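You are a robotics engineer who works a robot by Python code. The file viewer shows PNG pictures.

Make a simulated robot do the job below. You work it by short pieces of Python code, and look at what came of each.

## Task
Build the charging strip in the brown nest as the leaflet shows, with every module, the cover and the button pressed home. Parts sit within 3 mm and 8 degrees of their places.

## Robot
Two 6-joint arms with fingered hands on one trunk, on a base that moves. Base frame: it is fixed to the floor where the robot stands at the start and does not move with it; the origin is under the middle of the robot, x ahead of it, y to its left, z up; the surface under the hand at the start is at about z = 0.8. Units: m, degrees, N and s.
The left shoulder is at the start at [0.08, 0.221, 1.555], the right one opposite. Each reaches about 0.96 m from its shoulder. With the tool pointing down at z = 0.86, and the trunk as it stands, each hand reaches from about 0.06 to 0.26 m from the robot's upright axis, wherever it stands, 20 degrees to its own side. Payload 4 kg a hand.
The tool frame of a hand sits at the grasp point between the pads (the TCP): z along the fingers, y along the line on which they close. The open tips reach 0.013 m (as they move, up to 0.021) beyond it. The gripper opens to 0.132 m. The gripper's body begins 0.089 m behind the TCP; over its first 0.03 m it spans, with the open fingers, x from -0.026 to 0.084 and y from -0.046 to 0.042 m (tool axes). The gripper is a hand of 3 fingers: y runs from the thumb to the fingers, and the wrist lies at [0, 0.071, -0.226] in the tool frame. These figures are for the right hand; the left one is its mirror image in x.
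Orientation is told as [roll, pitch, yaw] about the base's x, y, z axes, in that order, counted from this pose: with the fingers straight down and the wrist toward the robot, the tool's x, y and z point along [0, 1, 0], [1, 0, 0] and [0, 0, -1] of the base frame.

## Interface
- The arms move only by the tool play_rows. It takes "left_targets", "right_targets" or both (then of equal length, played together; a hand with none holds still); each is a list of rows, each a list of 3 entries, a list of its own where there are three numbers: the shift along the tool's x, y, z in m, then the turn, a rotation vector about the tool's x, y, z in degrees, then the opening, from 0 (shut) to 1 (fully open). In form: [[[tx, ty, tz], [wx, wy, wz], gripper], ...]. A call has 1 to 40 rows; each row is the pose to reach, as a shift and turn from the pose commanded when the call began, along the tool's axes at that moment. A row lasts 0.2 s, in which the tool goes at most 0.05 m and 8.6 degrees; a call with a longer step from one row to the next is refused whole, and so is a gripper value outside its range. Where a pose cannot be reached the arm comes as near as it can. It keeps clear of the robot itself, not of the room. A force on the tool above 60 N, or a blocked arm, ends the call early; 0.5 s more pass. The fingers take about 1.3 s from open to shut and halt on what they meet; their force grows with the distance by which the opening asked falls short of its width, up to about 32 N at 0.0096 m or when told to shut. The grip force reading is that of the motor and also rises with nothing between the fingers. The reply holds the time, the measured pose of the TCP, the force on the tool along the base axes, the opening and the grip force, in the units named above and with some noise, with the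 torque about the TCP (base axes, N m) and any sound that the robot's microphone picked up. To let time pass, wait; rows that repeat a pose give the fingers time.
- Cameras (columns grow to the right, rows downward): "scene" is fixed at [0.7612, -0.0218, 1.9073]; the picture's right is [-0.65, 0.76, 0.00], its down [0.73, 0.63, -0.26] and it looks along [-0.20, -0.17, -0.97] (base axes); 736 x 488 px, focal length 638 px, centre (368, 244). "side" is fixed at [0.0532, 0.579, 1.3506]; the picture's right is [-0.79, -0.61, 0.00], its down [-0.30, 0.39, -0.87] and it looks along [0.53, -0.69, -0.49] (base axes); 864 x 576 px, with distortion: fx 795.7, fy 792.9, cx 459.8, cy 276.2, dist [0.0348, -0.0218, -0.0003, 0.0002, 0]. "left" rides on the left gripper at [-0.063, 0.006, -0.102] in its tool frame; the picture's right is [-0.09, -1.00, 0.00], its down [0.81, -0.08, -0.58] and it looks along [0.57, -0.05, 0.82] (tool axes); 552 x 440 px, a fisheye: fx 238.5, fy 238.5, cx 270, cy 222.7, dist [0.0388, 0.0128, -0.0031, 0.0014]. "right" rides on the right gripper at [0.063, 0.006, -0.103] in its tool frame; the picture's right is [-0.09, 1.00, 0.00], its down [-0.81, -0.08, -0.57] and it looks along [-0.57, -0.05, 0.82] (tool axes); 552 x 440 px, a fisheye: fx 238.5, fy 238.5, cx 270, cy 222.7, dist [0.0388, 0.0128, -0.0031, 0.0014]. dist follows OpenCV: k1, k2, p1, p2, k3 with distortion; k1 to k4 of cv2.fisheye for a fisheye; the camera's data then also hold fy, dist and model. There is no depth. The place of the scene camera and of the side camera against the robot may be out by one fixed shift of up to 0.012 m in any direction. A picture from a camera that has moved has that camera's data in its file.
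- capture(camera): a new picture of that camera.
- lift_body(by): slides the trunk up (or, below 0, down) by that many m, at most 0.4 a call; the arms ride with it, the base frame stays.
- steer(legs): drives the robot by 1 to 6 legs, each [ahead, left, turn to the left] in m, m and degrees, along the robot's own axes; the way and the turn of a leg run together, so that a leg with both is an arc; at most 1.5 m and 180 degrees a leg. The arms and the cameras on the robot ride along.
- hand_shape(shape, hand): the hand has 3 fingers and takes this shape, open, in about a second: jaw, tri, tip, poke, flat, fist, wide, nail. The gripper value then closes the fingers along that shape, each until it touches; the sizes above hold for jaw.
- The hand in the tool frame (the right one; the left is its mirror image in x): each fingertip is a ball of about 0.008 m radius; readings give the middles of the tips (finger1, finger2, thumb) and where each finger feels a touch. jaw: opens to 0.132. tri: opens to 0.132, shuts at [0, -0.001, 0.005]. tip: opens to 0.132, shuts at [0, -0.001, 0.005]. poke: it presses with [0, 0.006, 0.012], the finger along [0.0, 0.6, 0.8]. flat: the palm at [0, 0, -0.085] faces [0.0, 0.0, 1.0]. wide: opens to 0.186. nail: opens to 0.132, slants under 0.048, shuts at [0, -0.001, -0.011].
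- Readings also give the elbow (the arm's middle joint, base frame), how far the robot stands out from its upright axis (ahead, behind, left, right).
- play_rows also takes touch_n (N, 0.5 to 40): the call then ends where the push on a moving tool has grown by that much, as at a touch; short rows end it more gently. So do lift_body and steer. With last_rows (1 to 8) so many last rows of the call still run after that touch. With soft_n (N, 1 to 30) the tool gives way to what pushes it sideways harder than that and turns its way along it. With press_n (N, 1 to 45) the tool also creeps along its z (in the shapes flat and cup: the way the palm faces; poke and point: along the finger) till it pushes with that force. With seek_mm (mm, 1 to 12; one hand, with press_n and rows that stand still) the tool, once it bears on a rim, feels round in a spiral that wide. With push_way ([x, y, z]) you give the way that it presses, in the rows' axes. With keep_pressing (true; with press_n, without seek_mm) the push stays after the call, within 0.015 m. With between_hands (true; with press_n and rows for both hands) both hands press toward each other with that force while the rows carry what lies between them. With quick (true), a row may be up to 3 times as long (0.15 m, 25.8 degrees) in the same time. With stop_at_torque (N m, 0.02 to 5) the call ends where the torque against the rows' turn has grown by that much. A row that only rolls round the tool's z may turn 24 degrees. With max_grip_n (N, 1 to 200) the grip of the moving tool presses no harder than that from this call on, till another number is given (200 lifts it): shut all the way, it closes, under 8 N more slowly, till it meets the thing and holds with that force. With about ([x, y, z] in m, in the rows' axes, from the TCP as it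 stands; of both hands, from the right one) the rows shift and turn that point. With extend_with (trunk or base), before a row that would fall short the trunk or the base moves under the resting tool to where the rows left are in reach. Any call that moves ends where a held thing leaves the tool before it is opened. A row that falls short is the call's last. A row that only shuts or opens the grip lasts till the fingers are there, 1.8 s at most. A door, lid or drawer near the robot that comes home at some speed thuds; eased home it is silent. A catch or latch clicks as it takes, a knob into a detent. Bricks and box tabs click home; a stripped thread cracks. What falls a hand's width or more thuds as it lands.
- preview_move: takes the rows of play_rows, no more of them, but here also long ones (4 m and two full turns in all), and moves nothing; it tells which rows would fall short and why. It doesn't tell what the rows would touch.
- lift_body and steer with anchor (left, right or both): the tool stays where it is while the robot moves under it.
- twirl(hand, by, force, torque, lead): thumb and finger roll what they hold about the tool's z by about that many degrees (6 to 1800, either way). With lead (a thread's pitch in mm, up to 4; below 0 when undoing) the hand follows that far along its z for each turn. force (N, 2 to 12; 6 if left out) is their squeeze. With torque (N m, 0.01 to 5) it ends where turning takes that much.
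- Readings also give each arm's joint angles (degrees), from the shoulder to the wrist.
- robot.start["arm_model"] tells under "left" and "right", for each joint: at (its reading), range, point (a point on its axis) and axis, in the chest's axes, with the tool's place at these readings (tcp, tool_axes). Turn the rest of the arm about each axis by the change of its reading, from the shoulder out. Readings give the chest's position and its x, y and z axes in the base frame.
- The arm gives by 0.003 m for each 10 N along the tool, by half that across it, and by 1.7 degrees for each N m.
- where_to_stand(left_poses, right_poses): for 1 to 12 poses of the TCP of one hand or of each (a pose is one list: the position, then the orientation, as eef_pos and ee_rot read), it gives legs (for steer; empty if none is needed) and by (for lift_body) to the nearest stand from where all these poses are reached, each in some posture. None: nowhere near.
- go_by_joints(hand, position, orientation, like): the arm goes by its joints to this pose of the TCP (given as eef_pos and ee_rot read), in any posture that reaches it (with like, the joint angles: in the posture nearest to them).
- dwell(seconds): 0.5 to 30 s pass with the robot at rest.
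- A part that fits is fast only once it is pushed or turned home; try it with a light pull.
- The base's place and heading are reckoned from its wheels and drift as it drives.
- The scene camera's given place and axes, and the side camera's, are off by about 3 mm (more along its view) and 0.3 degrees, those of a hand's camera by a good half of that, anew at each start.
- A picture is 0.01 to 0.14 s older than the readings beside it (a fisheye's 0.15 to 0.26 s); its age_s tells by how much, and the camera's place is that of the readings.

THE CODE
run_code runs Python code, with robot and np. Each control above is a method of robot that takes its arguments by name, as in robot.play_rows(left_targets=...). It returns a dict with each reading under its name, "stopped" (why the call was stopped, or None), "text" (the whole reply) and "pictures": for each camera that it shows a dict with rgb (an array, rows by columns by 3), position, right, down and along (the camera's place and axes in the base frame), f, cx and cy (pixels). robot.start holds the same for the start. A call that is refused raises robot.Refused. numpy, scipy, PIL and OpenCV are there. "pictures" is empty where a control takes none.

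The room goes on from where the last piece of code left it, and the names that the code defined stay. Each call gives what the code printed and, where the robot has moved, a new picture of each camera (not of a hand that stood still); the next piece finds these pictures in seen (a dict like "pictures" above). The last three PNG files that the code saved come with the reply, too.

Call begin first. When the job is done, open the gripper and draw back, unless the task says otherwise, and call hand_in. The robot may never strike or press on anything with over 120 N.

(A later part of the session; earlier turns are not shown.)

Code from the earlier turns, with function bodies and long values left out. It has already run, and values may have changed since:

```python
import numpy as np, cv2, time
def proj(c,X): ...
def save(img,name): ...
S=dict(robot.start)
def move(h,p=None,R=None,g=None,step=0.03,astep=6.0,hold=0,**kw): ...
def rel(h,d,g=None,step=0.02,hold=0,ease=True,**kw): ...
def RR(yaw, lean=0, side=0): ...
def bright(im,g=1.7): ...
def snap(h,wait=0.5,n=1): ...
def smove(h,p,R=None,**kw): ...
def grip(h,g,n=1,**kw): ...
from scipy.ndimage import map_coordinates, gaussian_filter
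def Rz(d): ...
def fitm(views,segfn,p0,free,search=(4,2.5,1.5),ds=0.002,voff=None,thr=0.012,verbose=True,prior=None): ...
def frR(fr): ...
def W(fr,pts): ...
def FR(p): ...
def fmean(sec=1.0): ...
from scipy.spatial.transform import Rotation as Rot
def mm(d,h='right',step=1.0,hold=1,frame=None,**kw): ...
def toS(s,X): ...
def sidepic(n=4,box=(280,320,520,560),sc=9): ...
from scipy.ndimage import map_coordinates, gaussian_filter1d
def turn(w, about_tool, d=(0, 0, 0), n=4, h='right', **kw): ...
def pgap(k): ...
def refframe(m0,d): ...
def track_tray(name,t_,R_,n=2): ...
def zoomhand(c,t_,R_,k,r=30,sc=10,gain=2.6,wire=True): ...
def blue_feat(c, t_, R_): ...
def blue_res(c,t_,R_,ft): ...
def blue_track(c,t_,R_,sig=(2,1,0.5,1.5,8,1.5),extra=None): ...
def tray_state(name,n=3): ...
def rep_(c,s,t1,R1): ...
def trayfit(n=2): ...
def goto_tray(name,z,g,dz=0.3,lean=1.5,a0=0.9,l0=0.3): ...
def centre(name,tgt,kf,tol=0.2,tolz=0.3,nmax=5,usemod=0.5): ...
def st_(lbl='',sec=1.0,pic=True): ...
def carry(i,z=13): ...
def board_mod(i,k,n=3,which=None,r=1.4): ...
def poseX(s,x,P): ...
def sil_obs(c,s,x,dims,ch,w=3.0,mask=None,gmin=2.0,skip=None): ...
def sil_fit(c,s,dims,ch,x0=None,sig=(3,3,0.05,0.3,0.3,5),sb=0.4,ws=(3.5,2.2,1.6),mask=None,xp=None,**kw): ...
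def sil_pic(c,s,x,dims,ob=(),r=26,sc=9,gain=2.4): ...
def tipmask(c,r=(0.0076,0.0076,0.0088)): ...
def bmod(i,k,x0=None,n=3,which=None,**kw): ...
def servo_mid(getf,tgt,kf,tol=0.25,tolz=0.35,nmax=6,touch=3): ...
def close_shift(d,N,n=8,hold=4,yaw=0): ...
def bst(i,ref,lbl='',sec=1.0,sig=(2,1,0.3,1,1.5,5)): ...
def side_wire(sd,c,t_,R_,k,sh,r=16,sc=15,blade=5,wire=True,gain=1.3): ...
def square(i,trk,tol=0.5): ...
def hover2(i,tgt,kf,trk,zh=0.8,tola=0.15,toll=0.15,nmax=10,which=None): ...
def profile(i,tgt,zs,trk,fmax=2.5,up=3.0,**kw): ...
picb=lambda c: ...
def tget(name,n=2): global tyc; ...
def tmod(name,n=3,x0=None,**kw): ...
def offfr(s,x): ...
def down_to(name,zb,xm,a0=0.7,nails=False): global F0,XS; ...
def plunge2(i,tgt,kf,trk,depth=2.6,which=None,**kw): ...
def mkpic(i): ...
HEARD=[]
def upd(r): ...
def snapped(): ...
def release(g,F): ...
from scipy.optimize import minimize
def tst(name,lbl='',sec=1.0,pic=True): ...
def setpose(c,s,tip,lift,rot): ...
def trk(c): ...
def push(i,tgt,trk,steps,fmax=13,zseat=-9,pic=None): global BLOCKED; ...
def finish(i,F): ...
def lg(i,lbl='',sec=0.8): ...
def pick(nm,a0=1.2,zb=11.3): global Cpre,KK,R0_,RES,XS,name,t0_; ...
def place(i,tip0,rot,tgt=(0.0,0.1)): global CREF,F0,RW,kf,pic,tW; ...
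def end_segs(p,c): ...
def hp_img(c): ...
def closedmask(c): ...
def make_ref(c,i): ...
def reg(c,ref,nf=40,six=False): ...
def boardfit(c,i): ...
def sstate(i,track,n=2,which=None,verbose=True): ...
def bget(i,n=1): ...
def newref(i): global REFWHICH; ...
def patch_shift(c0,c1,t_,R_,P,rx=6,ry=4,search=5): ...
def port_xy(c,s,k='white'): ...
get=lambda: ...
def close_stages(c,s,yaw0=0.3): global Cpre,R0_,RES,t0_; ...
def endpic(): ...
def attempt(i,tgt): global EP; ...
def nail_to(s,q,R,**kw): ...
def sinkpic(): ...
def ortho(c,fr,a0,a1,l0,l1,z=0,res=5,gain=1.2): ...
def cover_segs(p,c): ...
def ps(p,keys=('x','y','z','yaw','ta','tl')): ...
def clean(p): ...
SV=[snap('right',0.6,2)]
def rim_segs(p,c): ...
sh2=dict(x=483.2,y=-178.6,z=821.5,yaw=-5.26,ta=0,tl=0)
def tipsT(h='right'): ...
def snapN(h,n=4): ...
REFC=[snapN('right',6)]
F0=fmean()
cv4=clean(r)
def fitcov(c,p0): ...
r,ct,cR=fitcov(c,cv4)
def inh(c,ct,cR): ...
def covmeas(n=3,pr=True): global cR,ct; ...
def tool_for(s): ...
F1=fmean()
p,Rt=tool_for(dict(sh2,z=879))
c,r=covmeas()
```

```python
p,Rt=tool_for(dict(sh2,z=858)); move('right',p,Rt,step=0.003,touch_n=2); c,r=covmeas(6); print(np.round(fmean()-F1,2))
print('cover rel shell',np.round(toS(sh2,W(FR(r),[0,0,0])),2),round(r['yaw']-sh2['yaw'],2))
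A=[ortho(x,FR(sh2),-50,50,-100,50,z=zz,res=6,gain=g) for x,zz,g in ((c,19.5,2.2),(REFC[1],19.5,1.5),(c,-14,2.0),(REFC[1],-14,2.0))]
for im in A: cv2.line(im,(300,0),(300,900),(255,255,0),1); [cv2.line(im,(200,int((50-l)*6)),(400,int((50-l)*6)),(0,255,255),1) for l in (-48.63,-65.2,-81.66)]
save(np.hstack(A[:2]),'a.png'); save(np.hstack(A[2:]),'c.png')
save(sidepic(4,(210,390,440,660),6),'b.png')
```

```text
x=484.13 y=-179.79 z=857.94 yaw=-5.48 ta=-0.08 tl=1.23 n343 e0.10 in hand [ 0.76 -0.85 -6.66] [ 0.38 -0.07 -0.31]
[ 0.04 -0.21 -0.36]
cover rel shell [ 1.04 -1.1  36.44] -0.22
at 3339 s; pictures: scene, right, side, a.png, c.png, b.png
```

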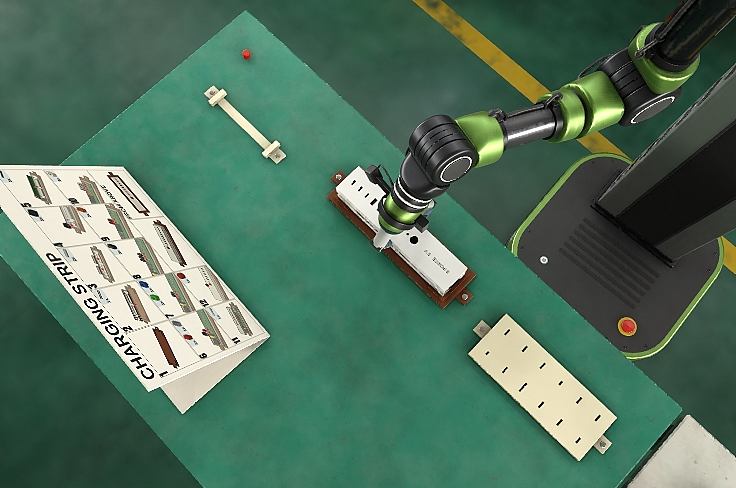

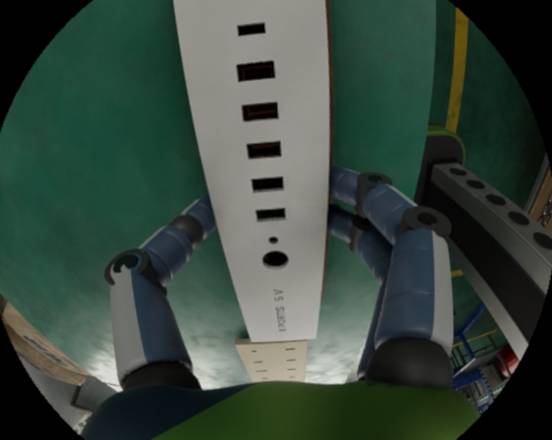

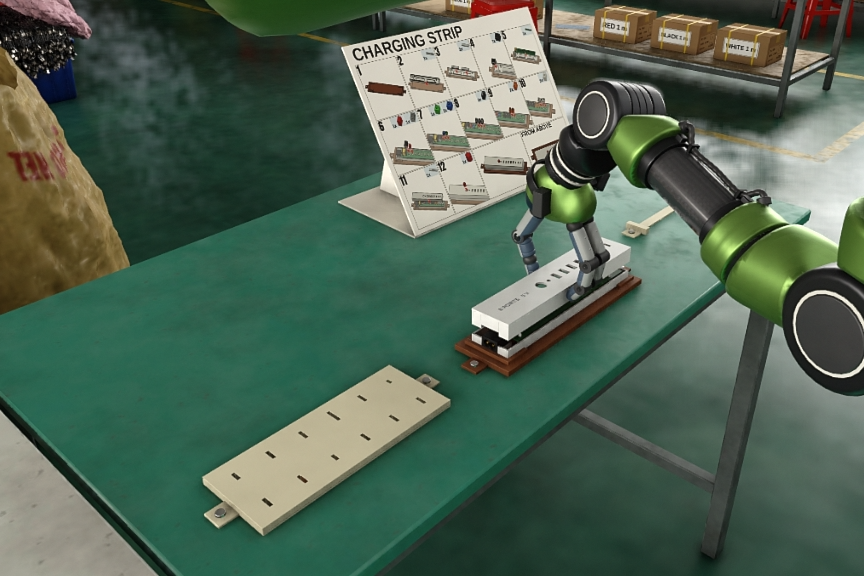

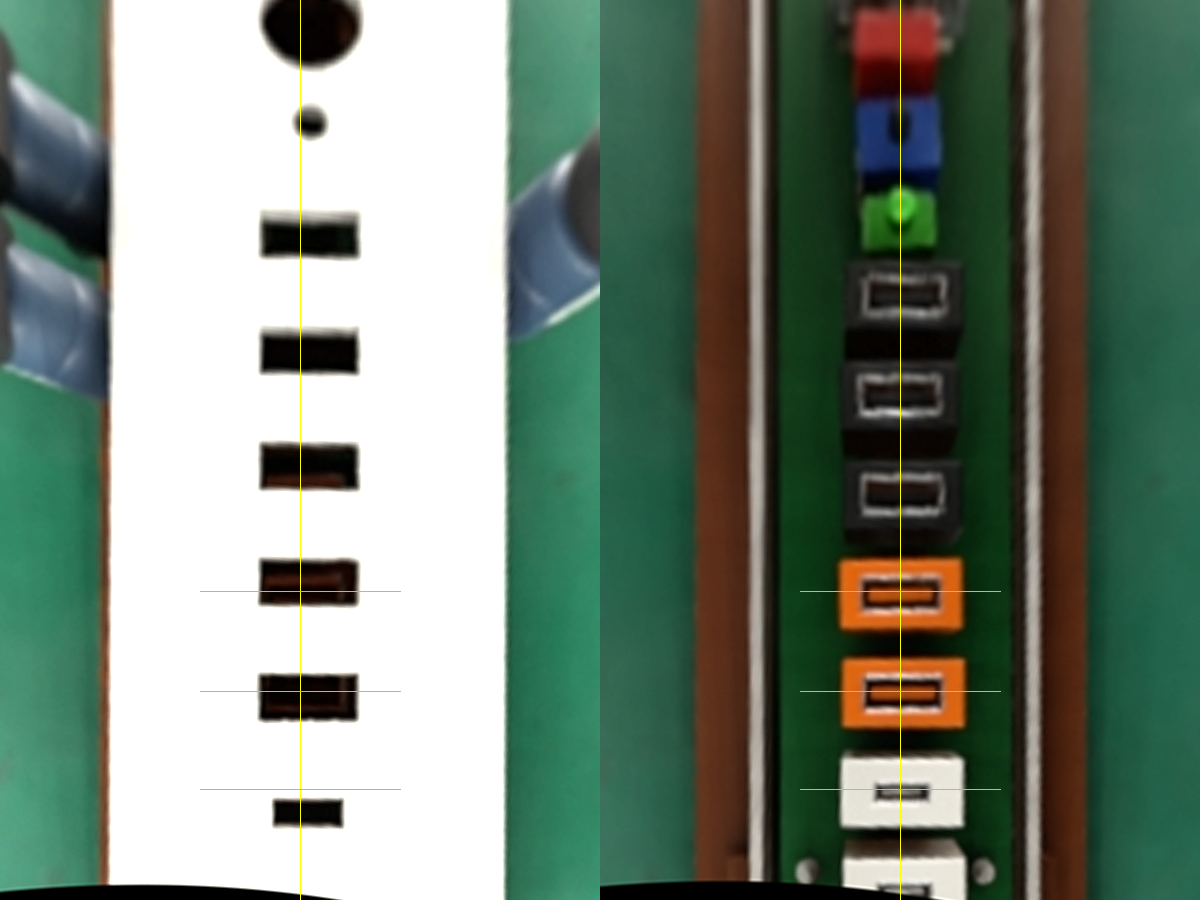

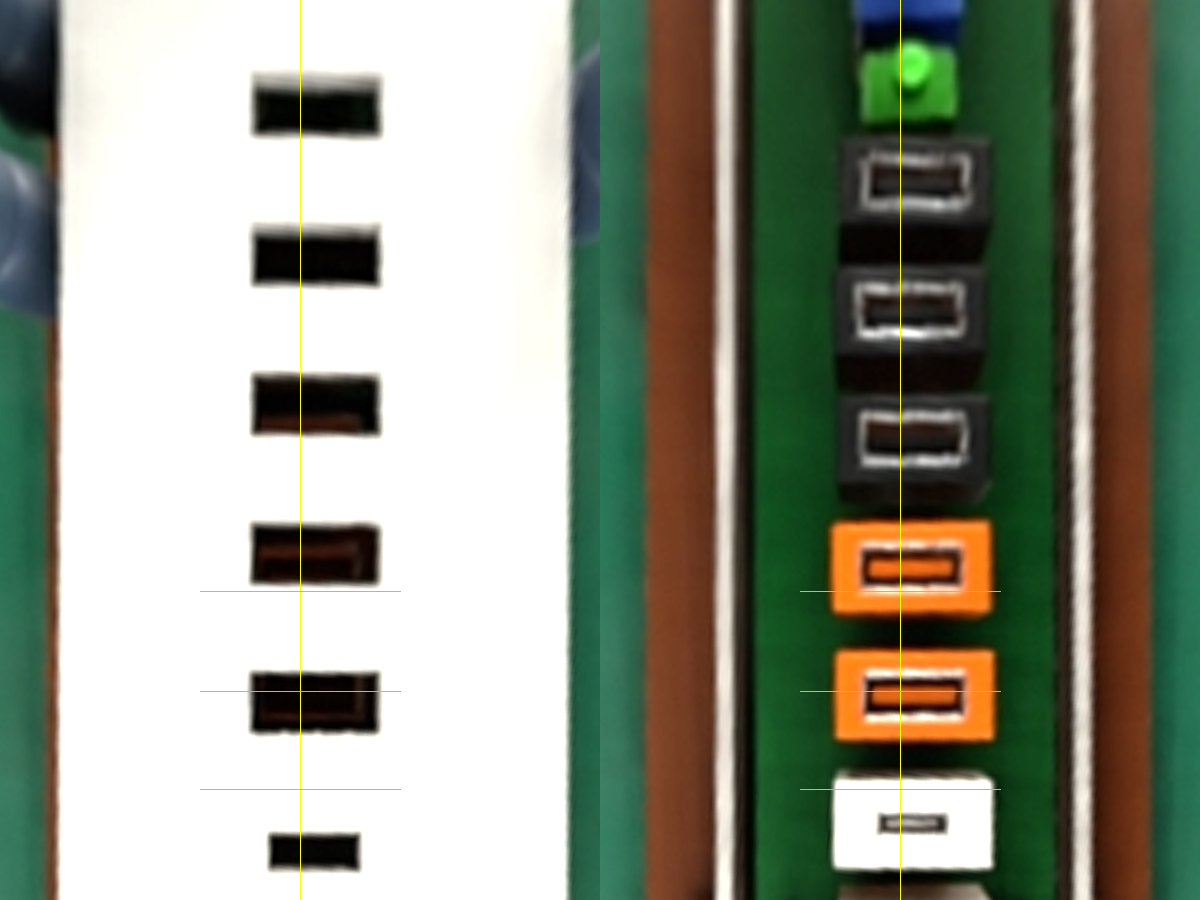

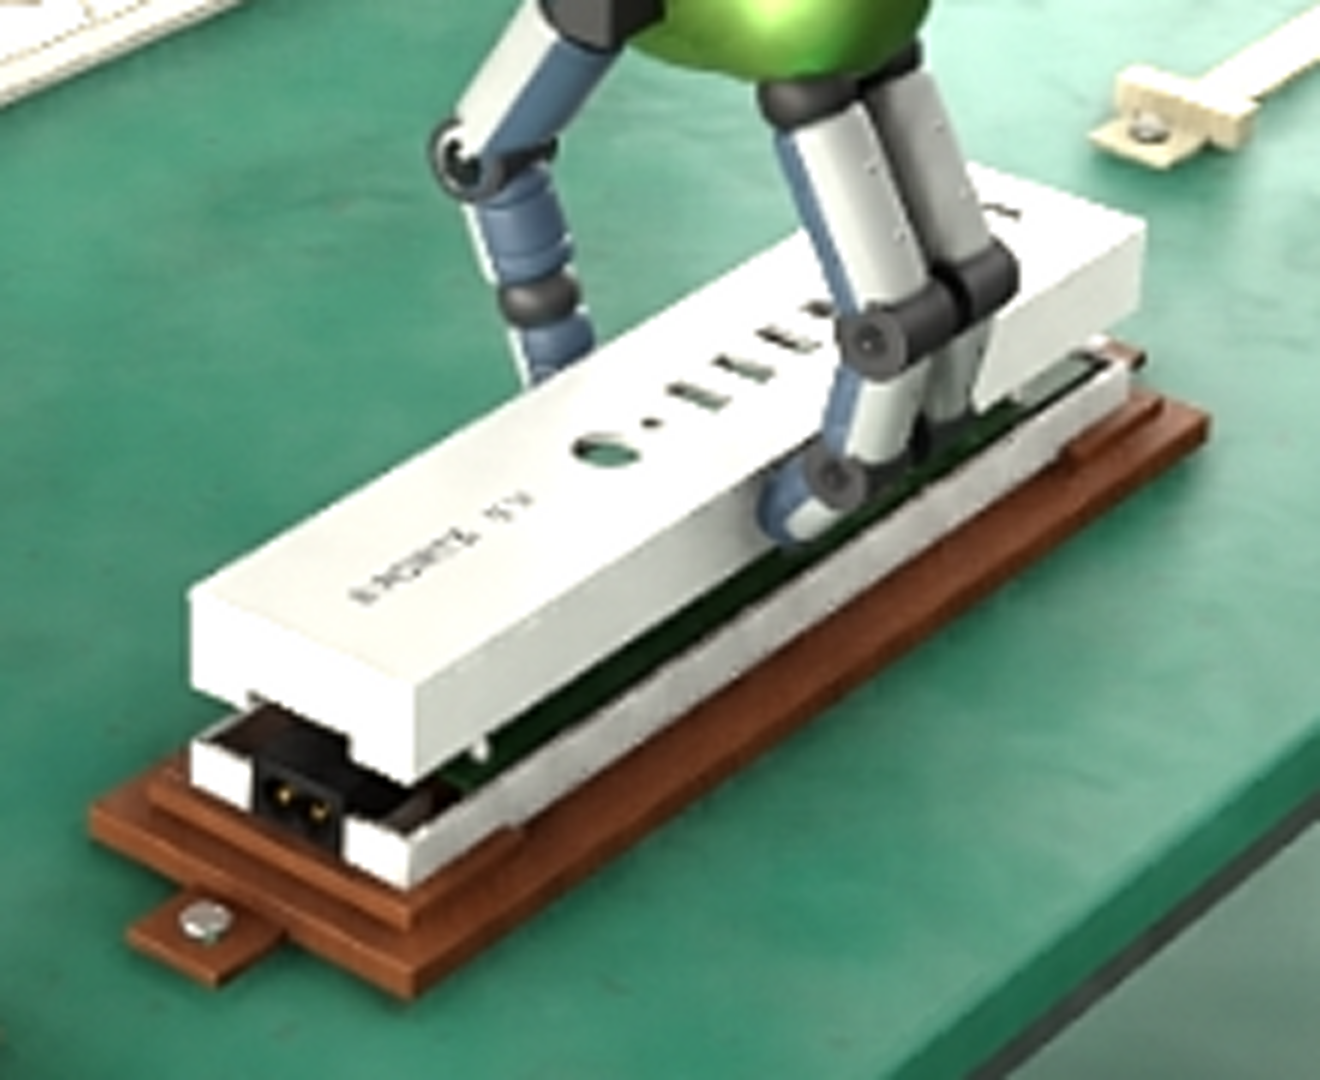

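```python
for i in range(4):
    c,r=covmeas(2); print('   ',S['right_opening'],np.round(np.array(S['right_fingertips'])*1000,1).tolist(),np.round(fmean()-F1,2))
```

```text
x=484.22 y=-179.90 z=858.05 yaw=-5.48 ta=-0.08 tl=1.21 n342 e0.10 in hand [ 0.77 -0.84 -6.66] [ 0.38 -0.08 -0.32]
    0.0507 [[11.7, 32.7, 4.0], [-12.5, 32.0, 5.1], [0.1, -33.8, 3.7]] [ 0.1  -0.05 -0.14]
x=484.23 y=-179.90 z=858.04 yaw=-5.48 ta=-0.08 tl=1.20 n344 e0.10 in hand [ 0.77 -0.85 -6.66] [ 0.37 -0.08 -0.32]
    0.0507 [[11.7, 32.7, 4.0], [-12.5, 32.0, 5.1], [0.1, -33.8, 3.7]] [-0.05  0.05 -0.21]
x=484.23 y=-179.90 z=858.06 yaw=-5.49 ta=-0.09 tl=1.25 n343 e0.10 in hand [ 0.76 -0.85 -6.67] [ 0.37 -0.04 -0.32]
    0.0507 [[11.7, 32.7, 4.0], [-12.5, 32.0, 5.1], [0.1, -33.8, 3.7]] [-0.31 -0.27 -0.03]
x=484.23 y=-179.89 z=858.05 yaw=-5.48 ta=-0.08 tl=1.21 n344 e0.10 in hand [ 0.76 -0.84 -6.66] [ 0.37 -0.07 -0.31]
    0.0507 [[11.7, 32.7, 4.0], [-12.5, 32.0, 5.1], [0.1, -33.8, 3.7]] [ 0.09 -0.09  0.12]
at 3345 s; pictures: scene, side
```

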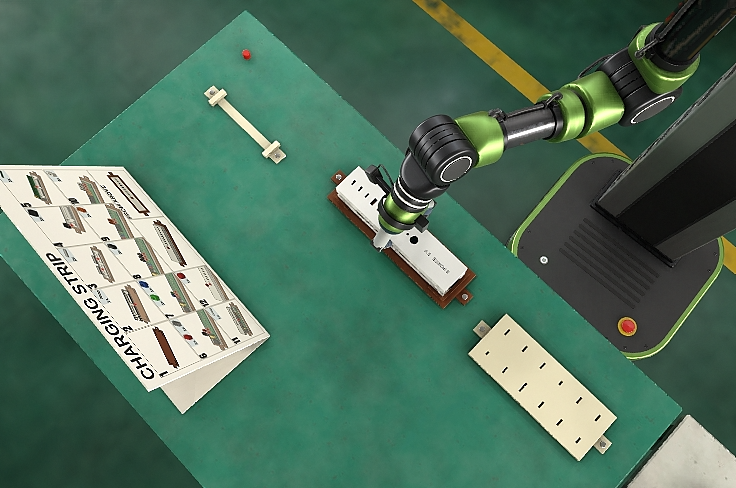

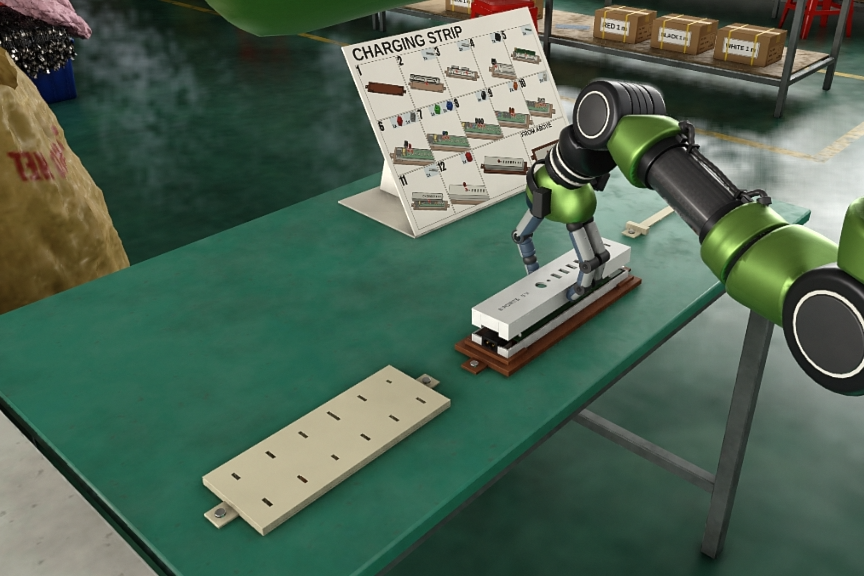

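```python
Rs=Rz(sh2['yaw'])
def coverr(r):
    d=toS(sh2,W(FR(r),[0,0,-25])); return np.r_[d,r['ta'],r['tl'],r['yaw']-sh2['yaw']]
def covfix(r,dz=0,k=1.0):
    e=coverr(r); turn(-k*e[3:],(ct+cR@[0,0,-25])/1000,d=[-k*e[0],-k*e[1],dz],n=max(3,int(abs(dz)/0.8)),touch_n=2)
    c,r=covmeas(3,False); print('bottom rel rim',np.round(coverr(r),2),'F',np.round(Rs.T@(fmean()-F1),2)); return c,r
c,r=covfix(r,-1); c,r=covfix(r,-1.5)
save(sidepic(4,(230,380,450,650),7),'b.png')
```

```text
bottom rel rim [ 0.25 -1.2  11.37 -0.1   0.17 -0.21] F [ 0.12 -0.04 -0.06]
bottom rel rim [-0.51  1.79  8.74  0.03 -0.24  0.41] F [ 0.1  -0.3  -0.06]
at 3350 s; pictures: scene, side, b.png
```

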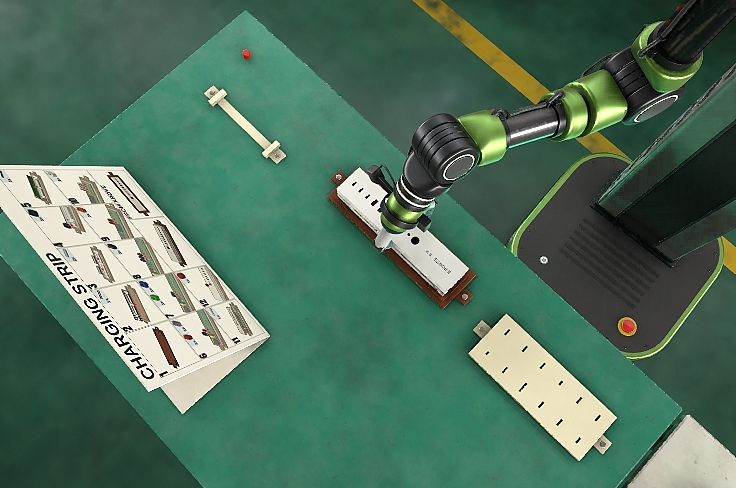

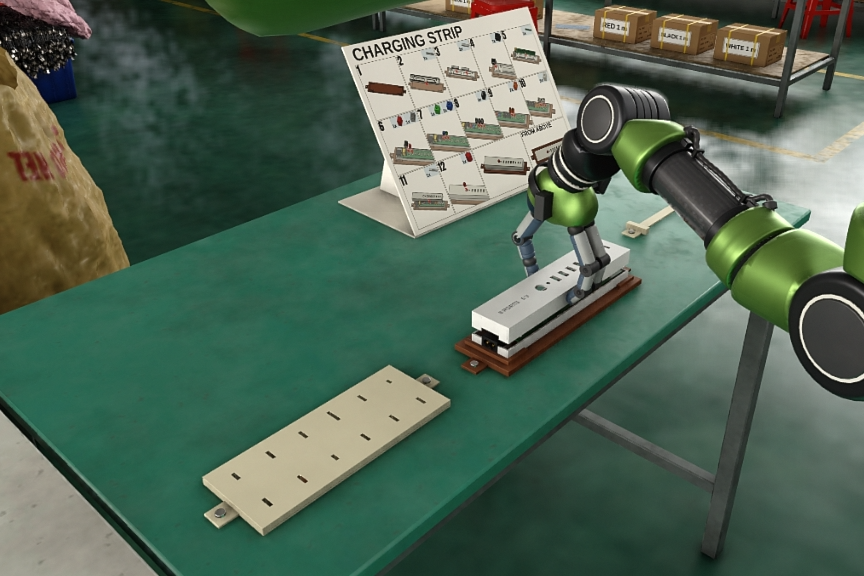

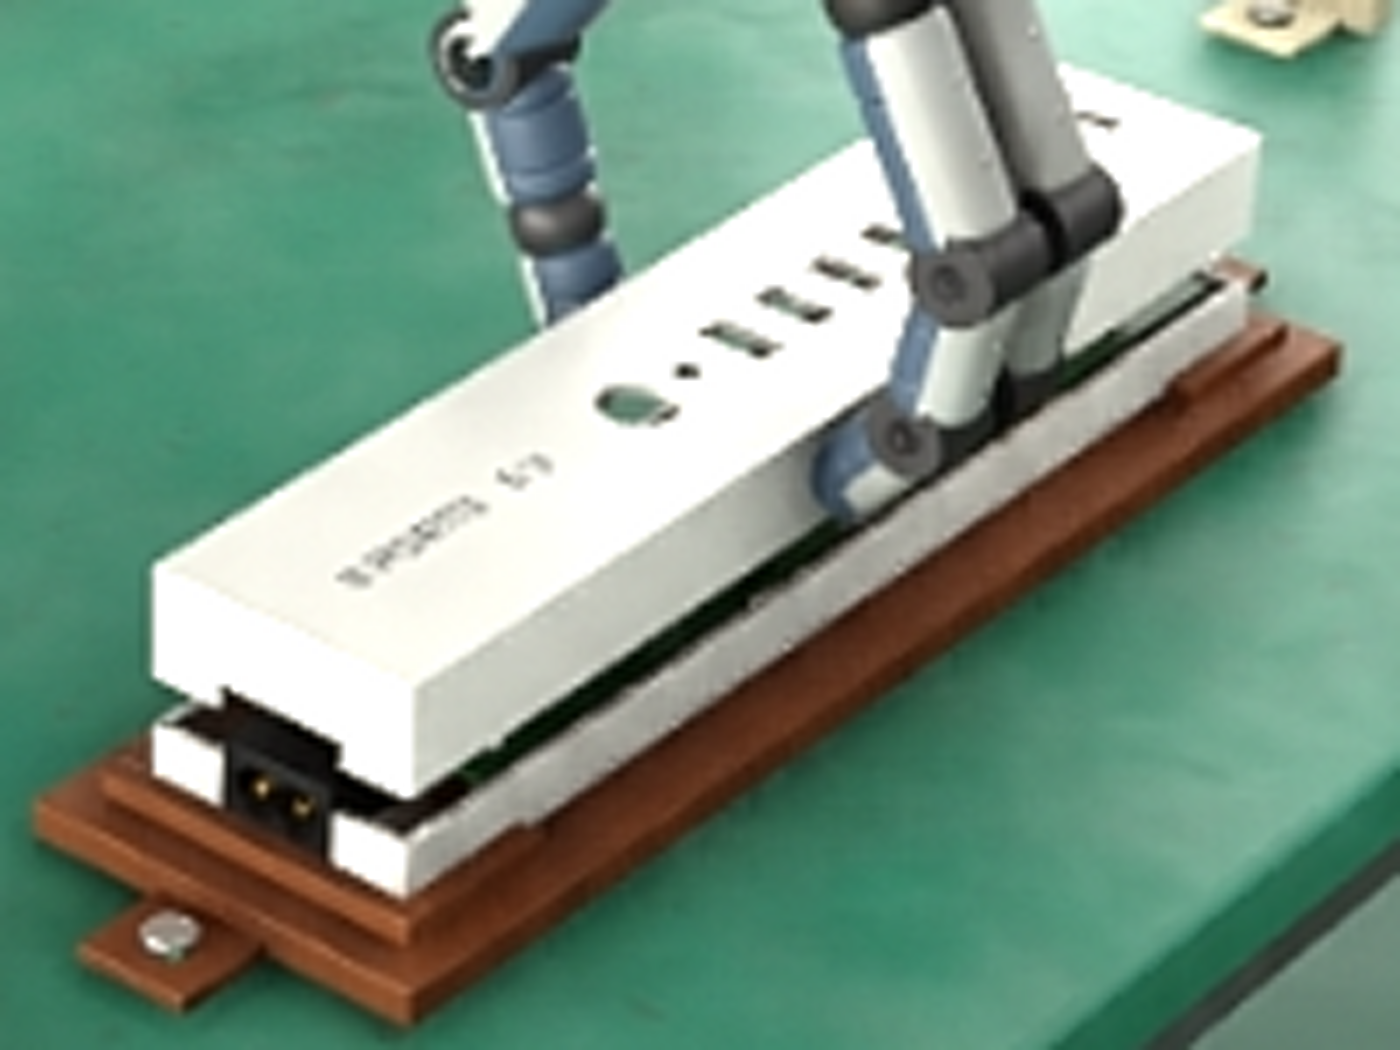

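```python
def tabreg(c,ref,sg=(0.8,5)):
    def hp(x):
        im=np.log(x['rgb'].astype(float)+10); im=im[...,1]*0.5+im[...,2]*0.25+im[...,0]*0.25; return gaussian_filter(im,sg[0])-gaussian_filter(im,sg[1])
    A,L=np.meshgrid(np.r_[np.arange(-85,-52,0.8),np.arange(60,125,0.8)],np.arange(-100,-22,0.8)); P=np.c_[A.ravel(),L.ravel(),np.full(A.size,-20.5)]
    ok=np.ones(len(P),bool)
    for x in (c,ref):
        uv=proj(x,W(FR(sh2),P)); ok&=(uv[:,1]>10)&(uv[:,1]<150)&(np.hypot(uv[:,0]-270,uv[:,1]-222.7)<262)&(uv[:,0]<415)&(uv[:,0]>95)
    P=P[ok]; h0,h1=hp(ref),hp(c)
    def smp(h,x,d):
        uv=proj(x,W(FR(sh2),P@Rz(d[3]).T+d[:3])); return map_coordinates(h,[uv[:,1],uv[:,0]],order=1)
    T=smp(h0,ref,np.zeros(4))
    sc=lambda d:(lambda V:(V*T).sum()/np.sqrt((V*V).sum()*(T*T).sum()))(smp(h1,c,d))
    b=max((sc(np.array([a,l,0,0.])),a,l) for a in np.arange(-2,2.1,1) for l in np.arange(-2,2.1,1))
    d0=np.array([b[1],b[2],0,0.]); o=minimize(lambda d:-sc(d),d0,method='Nelder-Mead',options=dict(xatol=0.01,fatol=1e-6,initial_simplex=np.vstack([d0,d0+np.diag([.4,.4,.6,.2])])))
    return np.round(np.r_[o.x,-o.fun,len(P)],2)
print('ref0 vs ref1',tabreg(REFC[0],REFC[1]))
for s_ in SV[2:]: print('SV vs ref1',tabreg(s_,REFC[1]))
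c,r=covmeas(6,False); print(np.round(coverr(r),2))
for ref in REFC: print('now vs ref',tabreg(c,ref))
for ref in REFC:
    q=fitm([ref],rim_segs,dict(sh2,sw_=28.53,sL=132),['x','z','yaw'],verbose=False); print(ps(q))
```

```text
ref0 vs ref1 [  -1.35    0.7     1.08    0.02    0.95 9473.  ]
SV vs ref1 [    0.35     0.81     1.38    -0.05     0.99 10803.  ]
SV vs ref1 [   -0.17     0.65     1.1      0.01     0.99 10730.  ]
SV vs ref1 [  -1.45    0.63    1.2     0.02    0.92 9445.  ]
[-0.48  1.67  8.83  0.02 -0.28  0.42]
now vs ref [   0.37    0.75   -1.91    0.39    0.31 9473.  ]
now vs ref [   -0.28     1.68     1.03     0.33     0.08 10533.  ]
x=481.73 y=-178.60 z=821.45 yaw=-5.27 ta=0.00 tl=0.00
x=483.21 y=-178.60 z=820.52 yaw=-5.29 ta=0.00 tl=0.00
at 3351 s; pictures: scene, side
```

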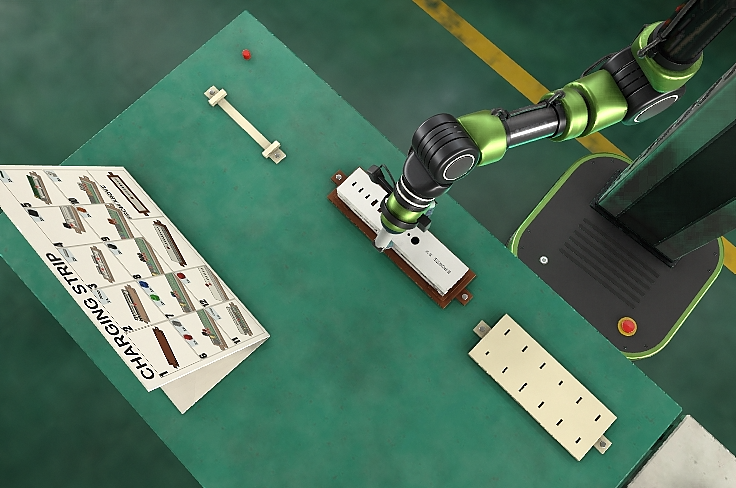

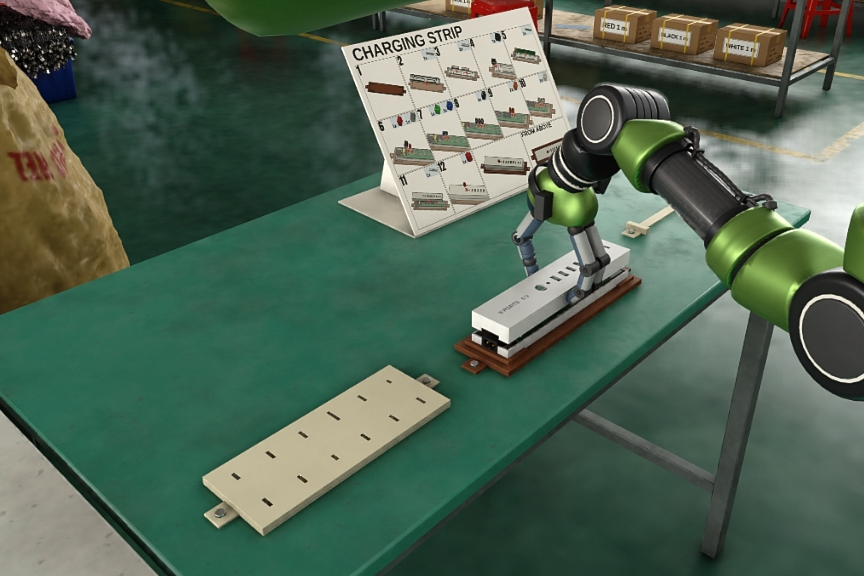

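```python
from scipy.ndimage import binary_erosion
def tabhp(x,sg=(0.9,7)):
    if 'tabhp' not in x:
        im=gaussian_filter(x['rgb'].astype(float),(1,1,0)); m=(im[...,1]>1.35*im[...,0]+4)&(im[...,1]>1.05*im[...,2])&(im[...,1]>35)
        m=binary_erosion(m,iterations=5); w=m.astype(float)
        g=np.log(x['rgb'].astype(float)+10)@[0.25,0.5,0.25]
        f=lambda s:gaussian_filter(g*w,s)/(gaussian_filter(w,s)+1e-6)
        x['tabhp']=((f(sg[0])-f(sg[1]))*w,binary_erosion(m,iterations=4))
    return x['tabhp']
def tabreg(c,ref):
    A,L=np.meshgrid(np.r_[np.arange(-88,-52,0.8),np.arange(58,170,0.8)],np.arange(-100,10,0.8)); P=np.c_[A.ravel(),L.ravel(),np.full(A.size,-20.5)]
    ok=np.ones(len(P),bool)
    for x in (c,ref):
        uv=proj(x,W(FR(sh2),P)); ok&=(uv[:,1]>10)&(np.hypot(uv[:,0]-270,uv[:,1]-222.7)<262)&(map_coordinates(tabhp(x)[1].astype(float),[uv[:,1],uv[:,0]],order=1)>0.99)
    P=P[ok]; h0,h1=tabhp(ref)[0],tabhp(c)[0]
    def smp(h,x,d):
        uv=proj(x,W(FR(sh2),P@Rz(d[3]).T+d[:3])); return map_coordinates(h,[uv[:,1],uv[:,0]],order=1)
    T=smp(h0,ref,np.zeros(4))
    sc=lambda d:(lambda V:(V*T).sum()/np.sqrt((V*V).sum()*(T*T).sum()))(smp(h1,c,d))
    b=max((sc(np.array([a,l,0,0.])),a,l) for a in np.arange(-2,2.1,1) for l in np.arange(-2,2.1,1))
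    d0=np.array([b[1],b[2],0,0.]); o=minimize(lambda d:-sc(d),d0,method='Nelder-Mead',options=dict(xatol=0.01,fatol=1e-6,initial_simplex=np.vstack([d0,d0+np.diag([.4,.4,.6,.2])])))
    return np.round(np.r_[o.x,-o.fun,len(P)],2)
print('ref0 vs ref1',tabreg(REFC[0],REFC[1]))
for s_ in SV: print('SV vs ref1',tabreg(s_,REFC[1]))
for ref in REFC+[SV[3]]: print('now vs ref',tabreg(c,ref))
save(np.hstack([np.clip(128+tabhp(x)[0]*2500,0,255).astype(np.uint8) for x in (c,REFC[1])])[...,None].repeat(3,2),'a.png')
```

```text
ref0 vs ref1 [   -1.44     0.5      0.72     0.07     0.86 19411.  ]
SV vs ref1 [   -0.58     1.19     1.15     0.14     0.83 19461.  ]
SV vs ref1 [   -0.95     0.2      0.27     0.34     0.63 12934.  ]
SV vs ref1 [    0.54     0.42     1.15    -0.02     0.86 19923.  ]
SV vs ref1 [   -0.27     0.7      1.07     0.09     0.91 19859.  ]
SV vs ref1 [   -1.5      0.55     0.69     0.12     0.82 19359.  ]
now vs ref [    1.09     0.58    -0.22     0.14     0.68 19343.  ]
now vs ref [   -0.43     1.2      0.48     0.26     0.69 19801.  ]
now vs ref [   -0.22     0.45    -0.52     0.22     0.7  19792.  ]
at 3351 s; pictures: a.png
```

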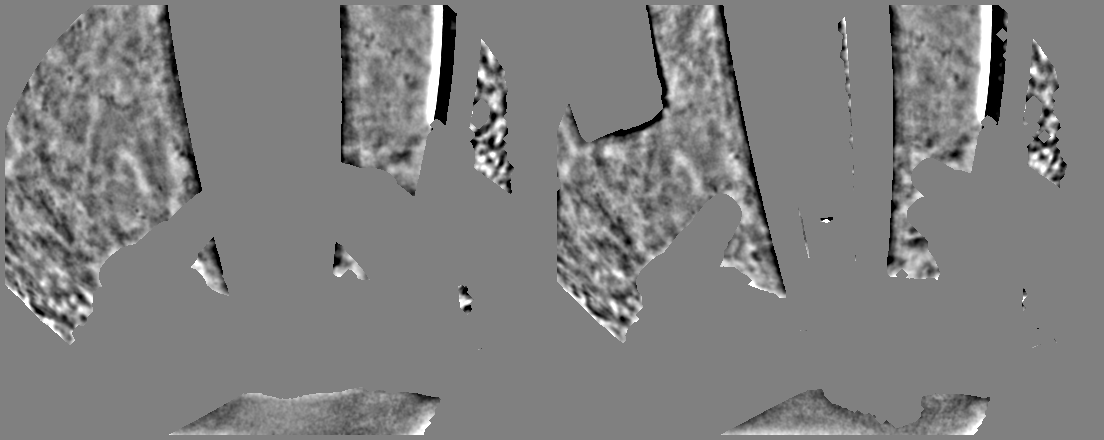

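```python
def covrel(n=4,pr=True):
    c,r=covmeas(n,False); e=coverr(r); t=tabreg(c,REFC[1]); e=e-np.array([t[0],t[1]-0.35,t[2]-1.0,0,0,t[3]-0.03])
    F=Rs.T@(fmean()-F1); T=Rs.T@(np.array(S['right_torque'])-T1)
    if pr: print('a,l,gap,ta,tl,yaw',np.round(e,2),'ncc',t[4],'F',np.round(F,1),'T',np.round(T,2),'inhand',np.round(ct,1))
    return e,F
print([k for k in S if k.startswith('right')])
fmean(); T1=np.array(S['right_torque'])
turn([0,0.2,-0.15],(ct+cR@[0,0,-25])/1000,d=[0,-0.7,-1.0],n=3,touch_n=2); e,F=covrel()
mm([0,0,-1.5],step=0.5,touch_n=2); e,F=covrel()
```

```text
['right_eef_pos', 'right_ee_rot', 'right_force', 'right_moment', 'right_opening', 'right_grasp_force', 'right_shape', 'right_fingertips', 'right_joint angles', 'right_elbow', 'right hand out of reach, approached as far as the arm can', "right joints allow a turn about the tool's z of"]
Traceback (most recent call last):
  File "code323", line 7, in <module>
    fmean(); T1=np.array(S['right_torque'])
                         ~^^^^^^^^^^^^^^^^
KeyError: 'right_torque'
at 3352 s; pictures: scene, side
```

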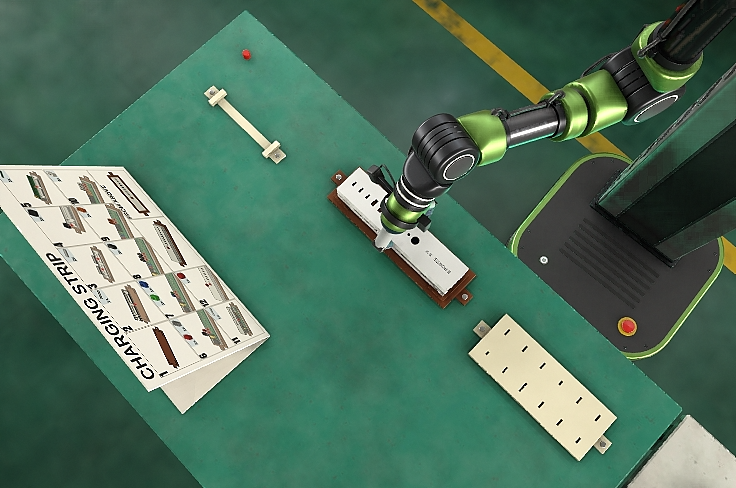

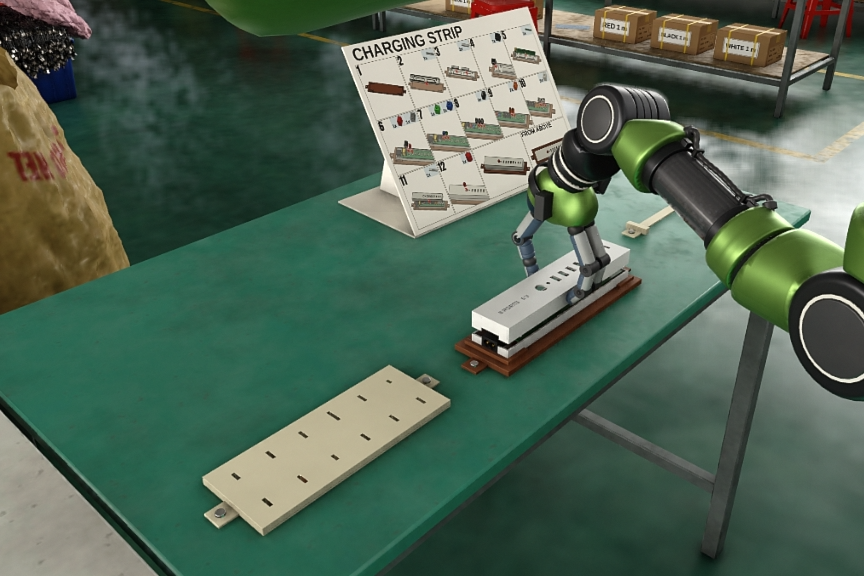

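```python
def covrel(n=4,pr=True):
    c,r=covmeas(n,False); e=coverr(r); t=tabreg(c,REFC[1]); e=e-np.array([t[0],t[1]-0.35,t[2]-1.0,0,0,t[3]-0.03])
    F=Rs.T@(fmean()-F1); T=Rs.T@(np.array(S['right_moment'])-T1)
    if pr: print('a,l,gap,ta,tl,yaw',np.round(e,2),'ncc',t[4],'F',np.round(F,1),'T',np.round(T,2),'inhand',np.round(ct,1))
    return e,F
T1=np.mean([(fmean(0.5),S['right_moment'])[1] for i in range(3)],0)
turn([0,0.2,-0.15],(ct+cR@[0,0,-25])/1000,d=[0,-0.7,-1.0],n=3,touch_n=2); e,F=covrel()
mm([0,0,-1.5],step=0.5,touch_n=2); e,F=covrel()
```

```text
a,l,gap,ta,tl,yaw [-0.13  0.49  8.31 -0.03 -0.26  0.17] ncc 0.69 F [-0.1  0.3 -0.1] T [ 0.02  0.07 -0.  ] inhand [ 0.8 -0.6 -6.7]
a,l,gap,ta,tl,yaw [ 0.26  0.48  7.52  0.   -0.17  0.26] ncc 0.68 F [ 0.  -0.1 -0.3] T [-0.03  0.03 -0.01] inhand [ 0.7 -0.6 -6.7]
at 3358 s; pictures: scene, side
```

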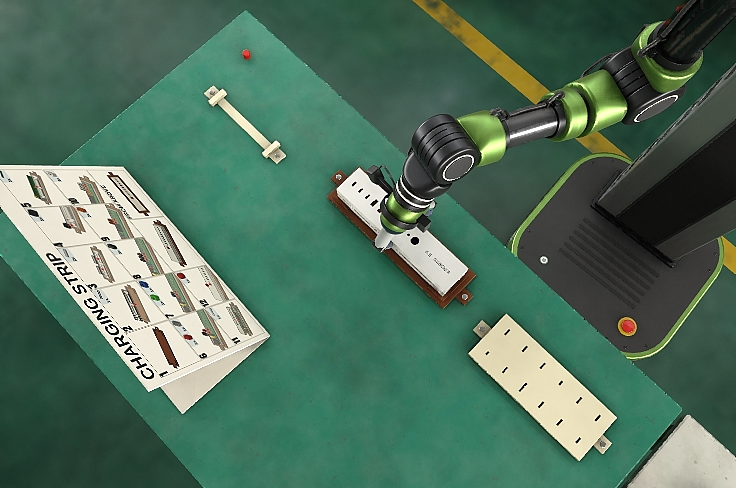

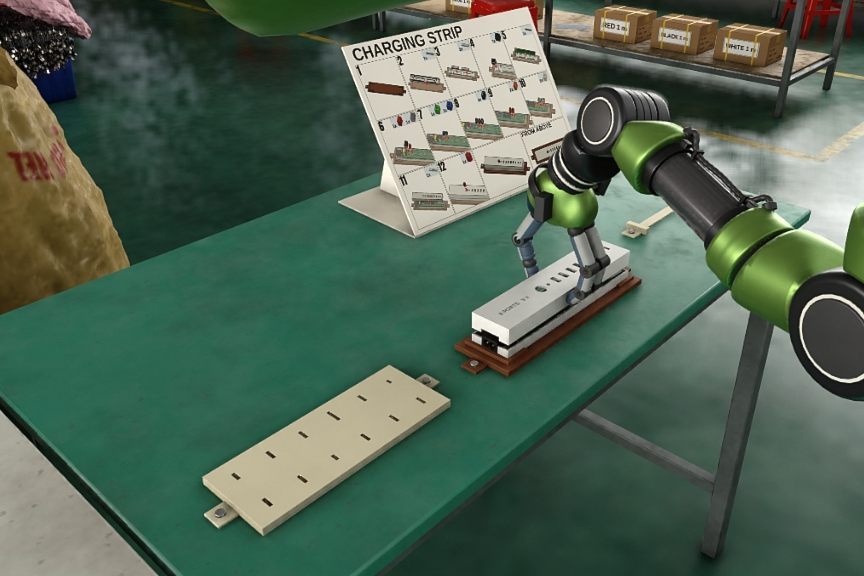

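```python
turn([0,0.15,-0.2],(ct+cR@[0,0,-25])/1000,d=[-0.1,-0.45,-1.0],n=3,touch_n=2); e,F=covrel()
for i in range(5):
    if F[2]>1.5 or np.abs(F[:2]).max()>1.5: break
    mm([0,0,-1.2],step=0.4,touch_n=3); e,F=covrel()
save(sidepic(4,(230,380,450,650),7),'b.png')
```

```text
a,l,gap,ta,tl,yaw [-0.41 -0.47  6.33 -0.46  0.03 -0.27] ncc 0.69 F [-0.1 -0.1  0. ] T [-0.01 -0.    0.03] inhand [ 0.7 -0.6 -6.7]
a,l,gap,ta,tl,yaw [-0.73  0.18  5.53 -0.5   0.16 -0.2 ] ncc 0.69 F [ 0.  -0.1  0. ] T [-0.02 -0.01 -0.02] inhand [ 0.7 -0.6 -6.7]
a,l,gap,ta,tl,yaw [-0.2   0.03  4.16 -0.37  0.27 -0.21] ncc 0.69 F [ 0.1 -0.1 -0.2] T [-0.01 -0.02  0.02] inhand [ 0.7 -0.6 -6.8]
a,l,gap,ta,tl,yaw [-0.36 -0.45  2.77 -0.39  0.14 -0.28] ncc 0.7 F [-0.  -0.2 -0.1] T [-0.01 -0.01  0.01] inhand [ 0.7 -0.7 -6.8]
a,l,gap,ta,tl,yaw [-0.26 -0.41  1.53 -0.4   0.04 -0.26] ncc 0.68 F [ 0.2 -0.1 -0.3] T [-0.02  0.03  0.02] inhand [ 0.7 -0.6 -6.8]
a,l,gap,ta,tl,yaw [-0.07 -0.5   0.49 -0.32  0.05 -0.26] ncc 0.7 F [-0.1 -0.   0.1] T [-0.01  0.02  0.01] inhand [ 0.7 -0.6 -6.8]
at 3373 s; pictures: scene, right, side, b.png
```

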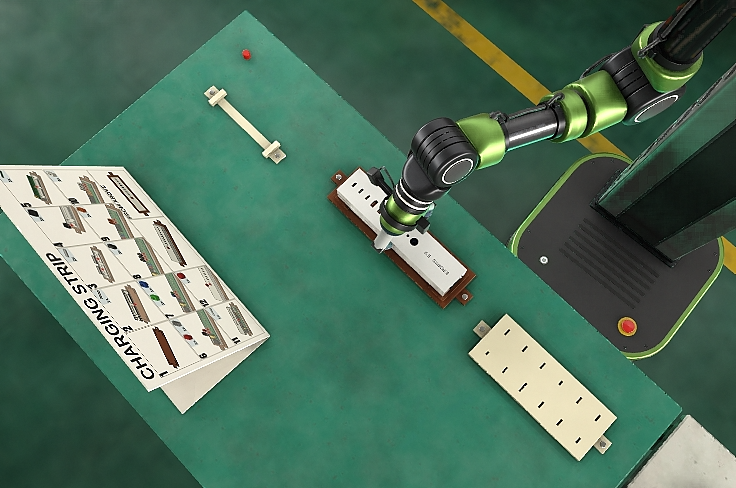

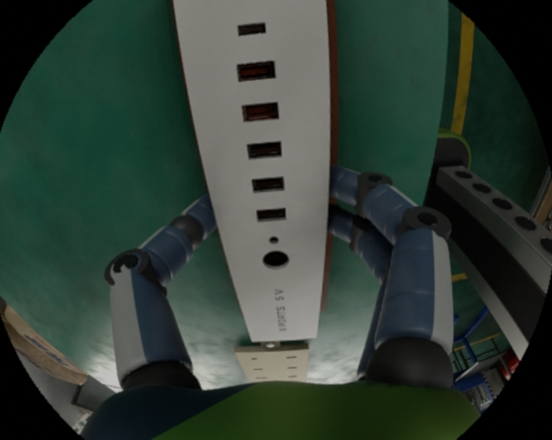

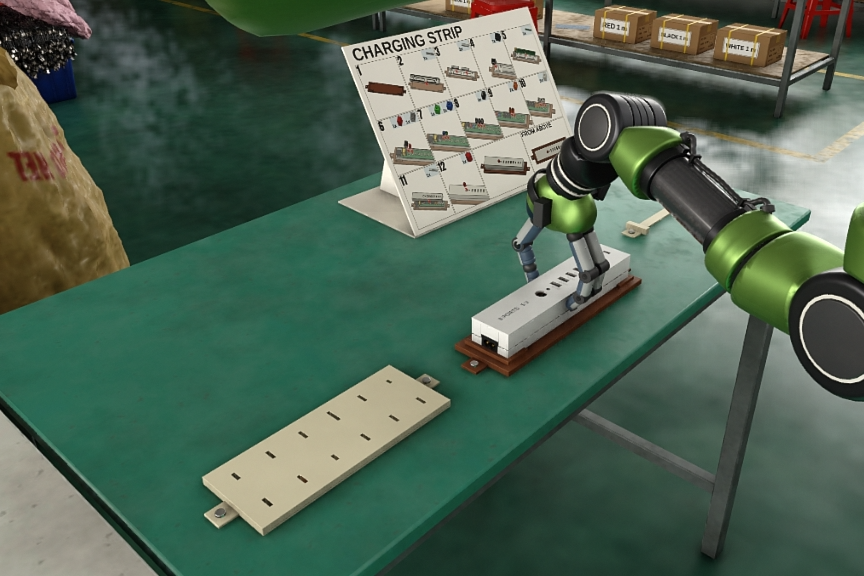

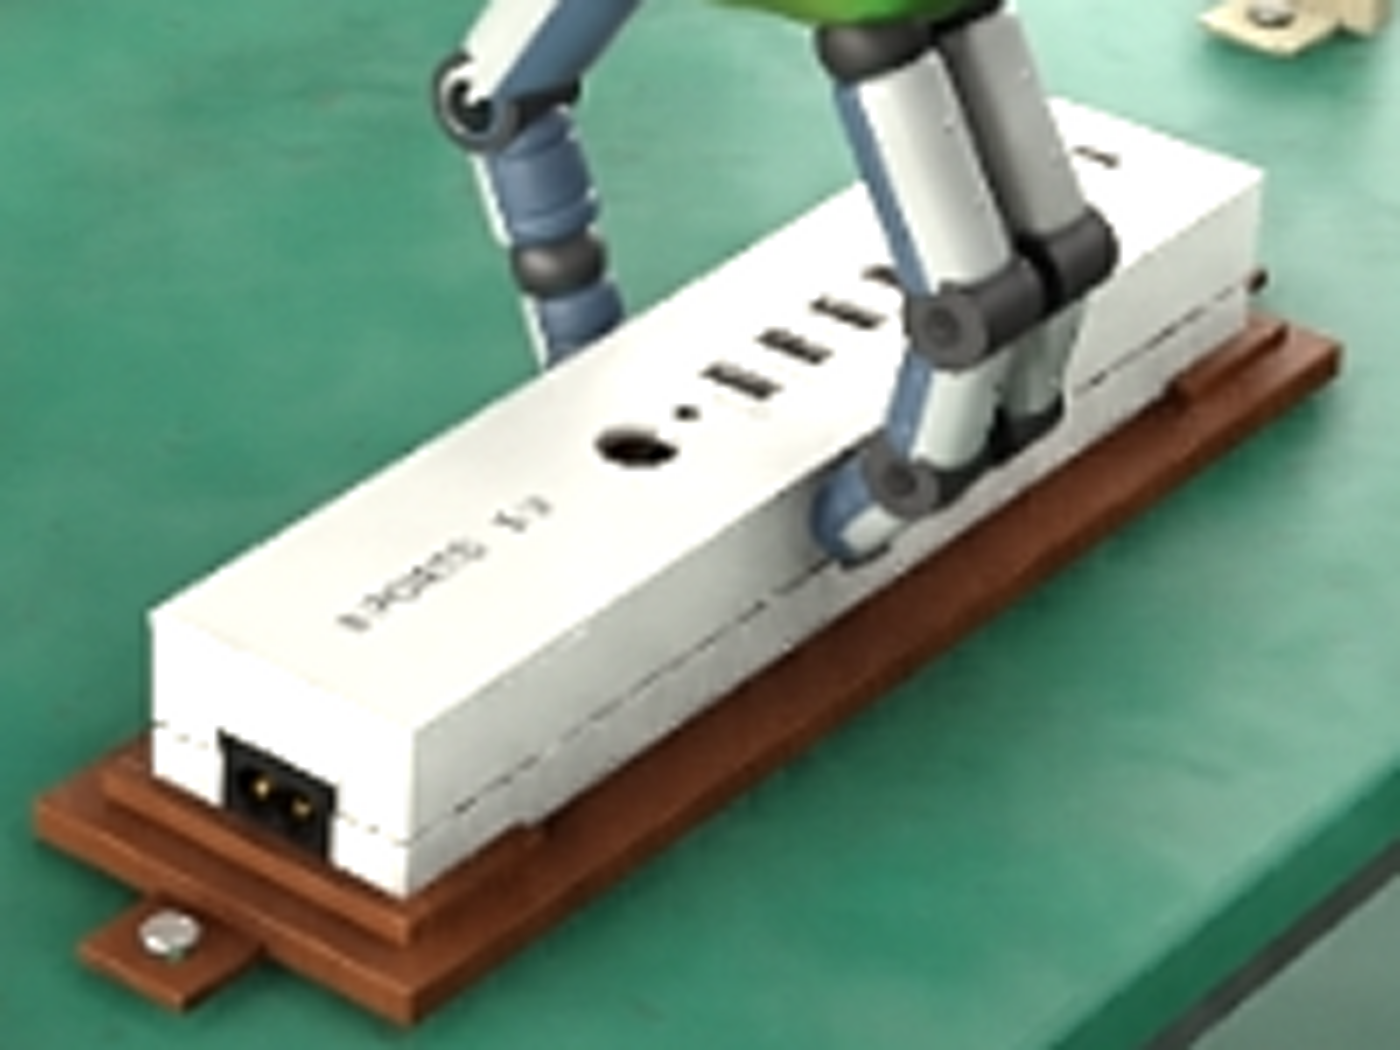

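```python
n0=len(HEARD)
turn([0.2,0,0.13],(ct+cR@[0,0,-25])/1000,d=[0.15,0.35,-0.3],n=3,touch_n=3); e,F=covrel()
for i in range(6):
    if F[2]>9 or np.abs(F[:2]).max()>3 or len(HEARD)>n0: break
    mm([0,0,-1.0],step=0.4); e,F=covrel()
save(sidepic(4,(230,380,450,650),7),'b.png')
```

```text
a,l,gap,ta,tl,yaw [-0.15  0.22  0.39 -0.02  0.3   0.1 ] ncc 0.69 F [ 0.1 -0.1 -0.1] T [-0.04  0.02  0.04] inhand [ 0.7 -0.6 -6.8]
a,l,gap,ta,tl,yaw [-0.47 -0.3  -0.51 -0.13 -0.47  0.  ] ncc 0.7 F [1.2 0.1 0.6] T [ 0.01 -0.01 -0.01] inhand [ 0.6  0.1 -7. ]
a,l,gap,ta,tl,yaw [-0.63 -0.21 -0.53 -0.14 -0.16 -0.01] ncc 0.7 F [ 1.7 -1.2  3. ] T [-0.02  0.04  0.02] inhand [ 0.7  0.  -7.2]
a,l,gap,ta,tl,yaw [-0.58 -0.24 -0.5  -0.13 -0.14 -0.  ] ncc 0.7 F [ 1.7 -1.3  3. ] T [ 0.01  0.04 -0.  ] inhand [ 0.8  0.  -7.2]
>> heard: snap
a,l,gap,ta,tl,yaw [-0.51  0.03 -0.58 -0.08 -0.1   0.01] ncc 0.68 F [ 1.6 -1.4  5.4] T [-0.02  0.07 -0.04] inhand [ 0.8 -0.2 -7.3]
at 3386 s; pictures: scene, side, b.png
```

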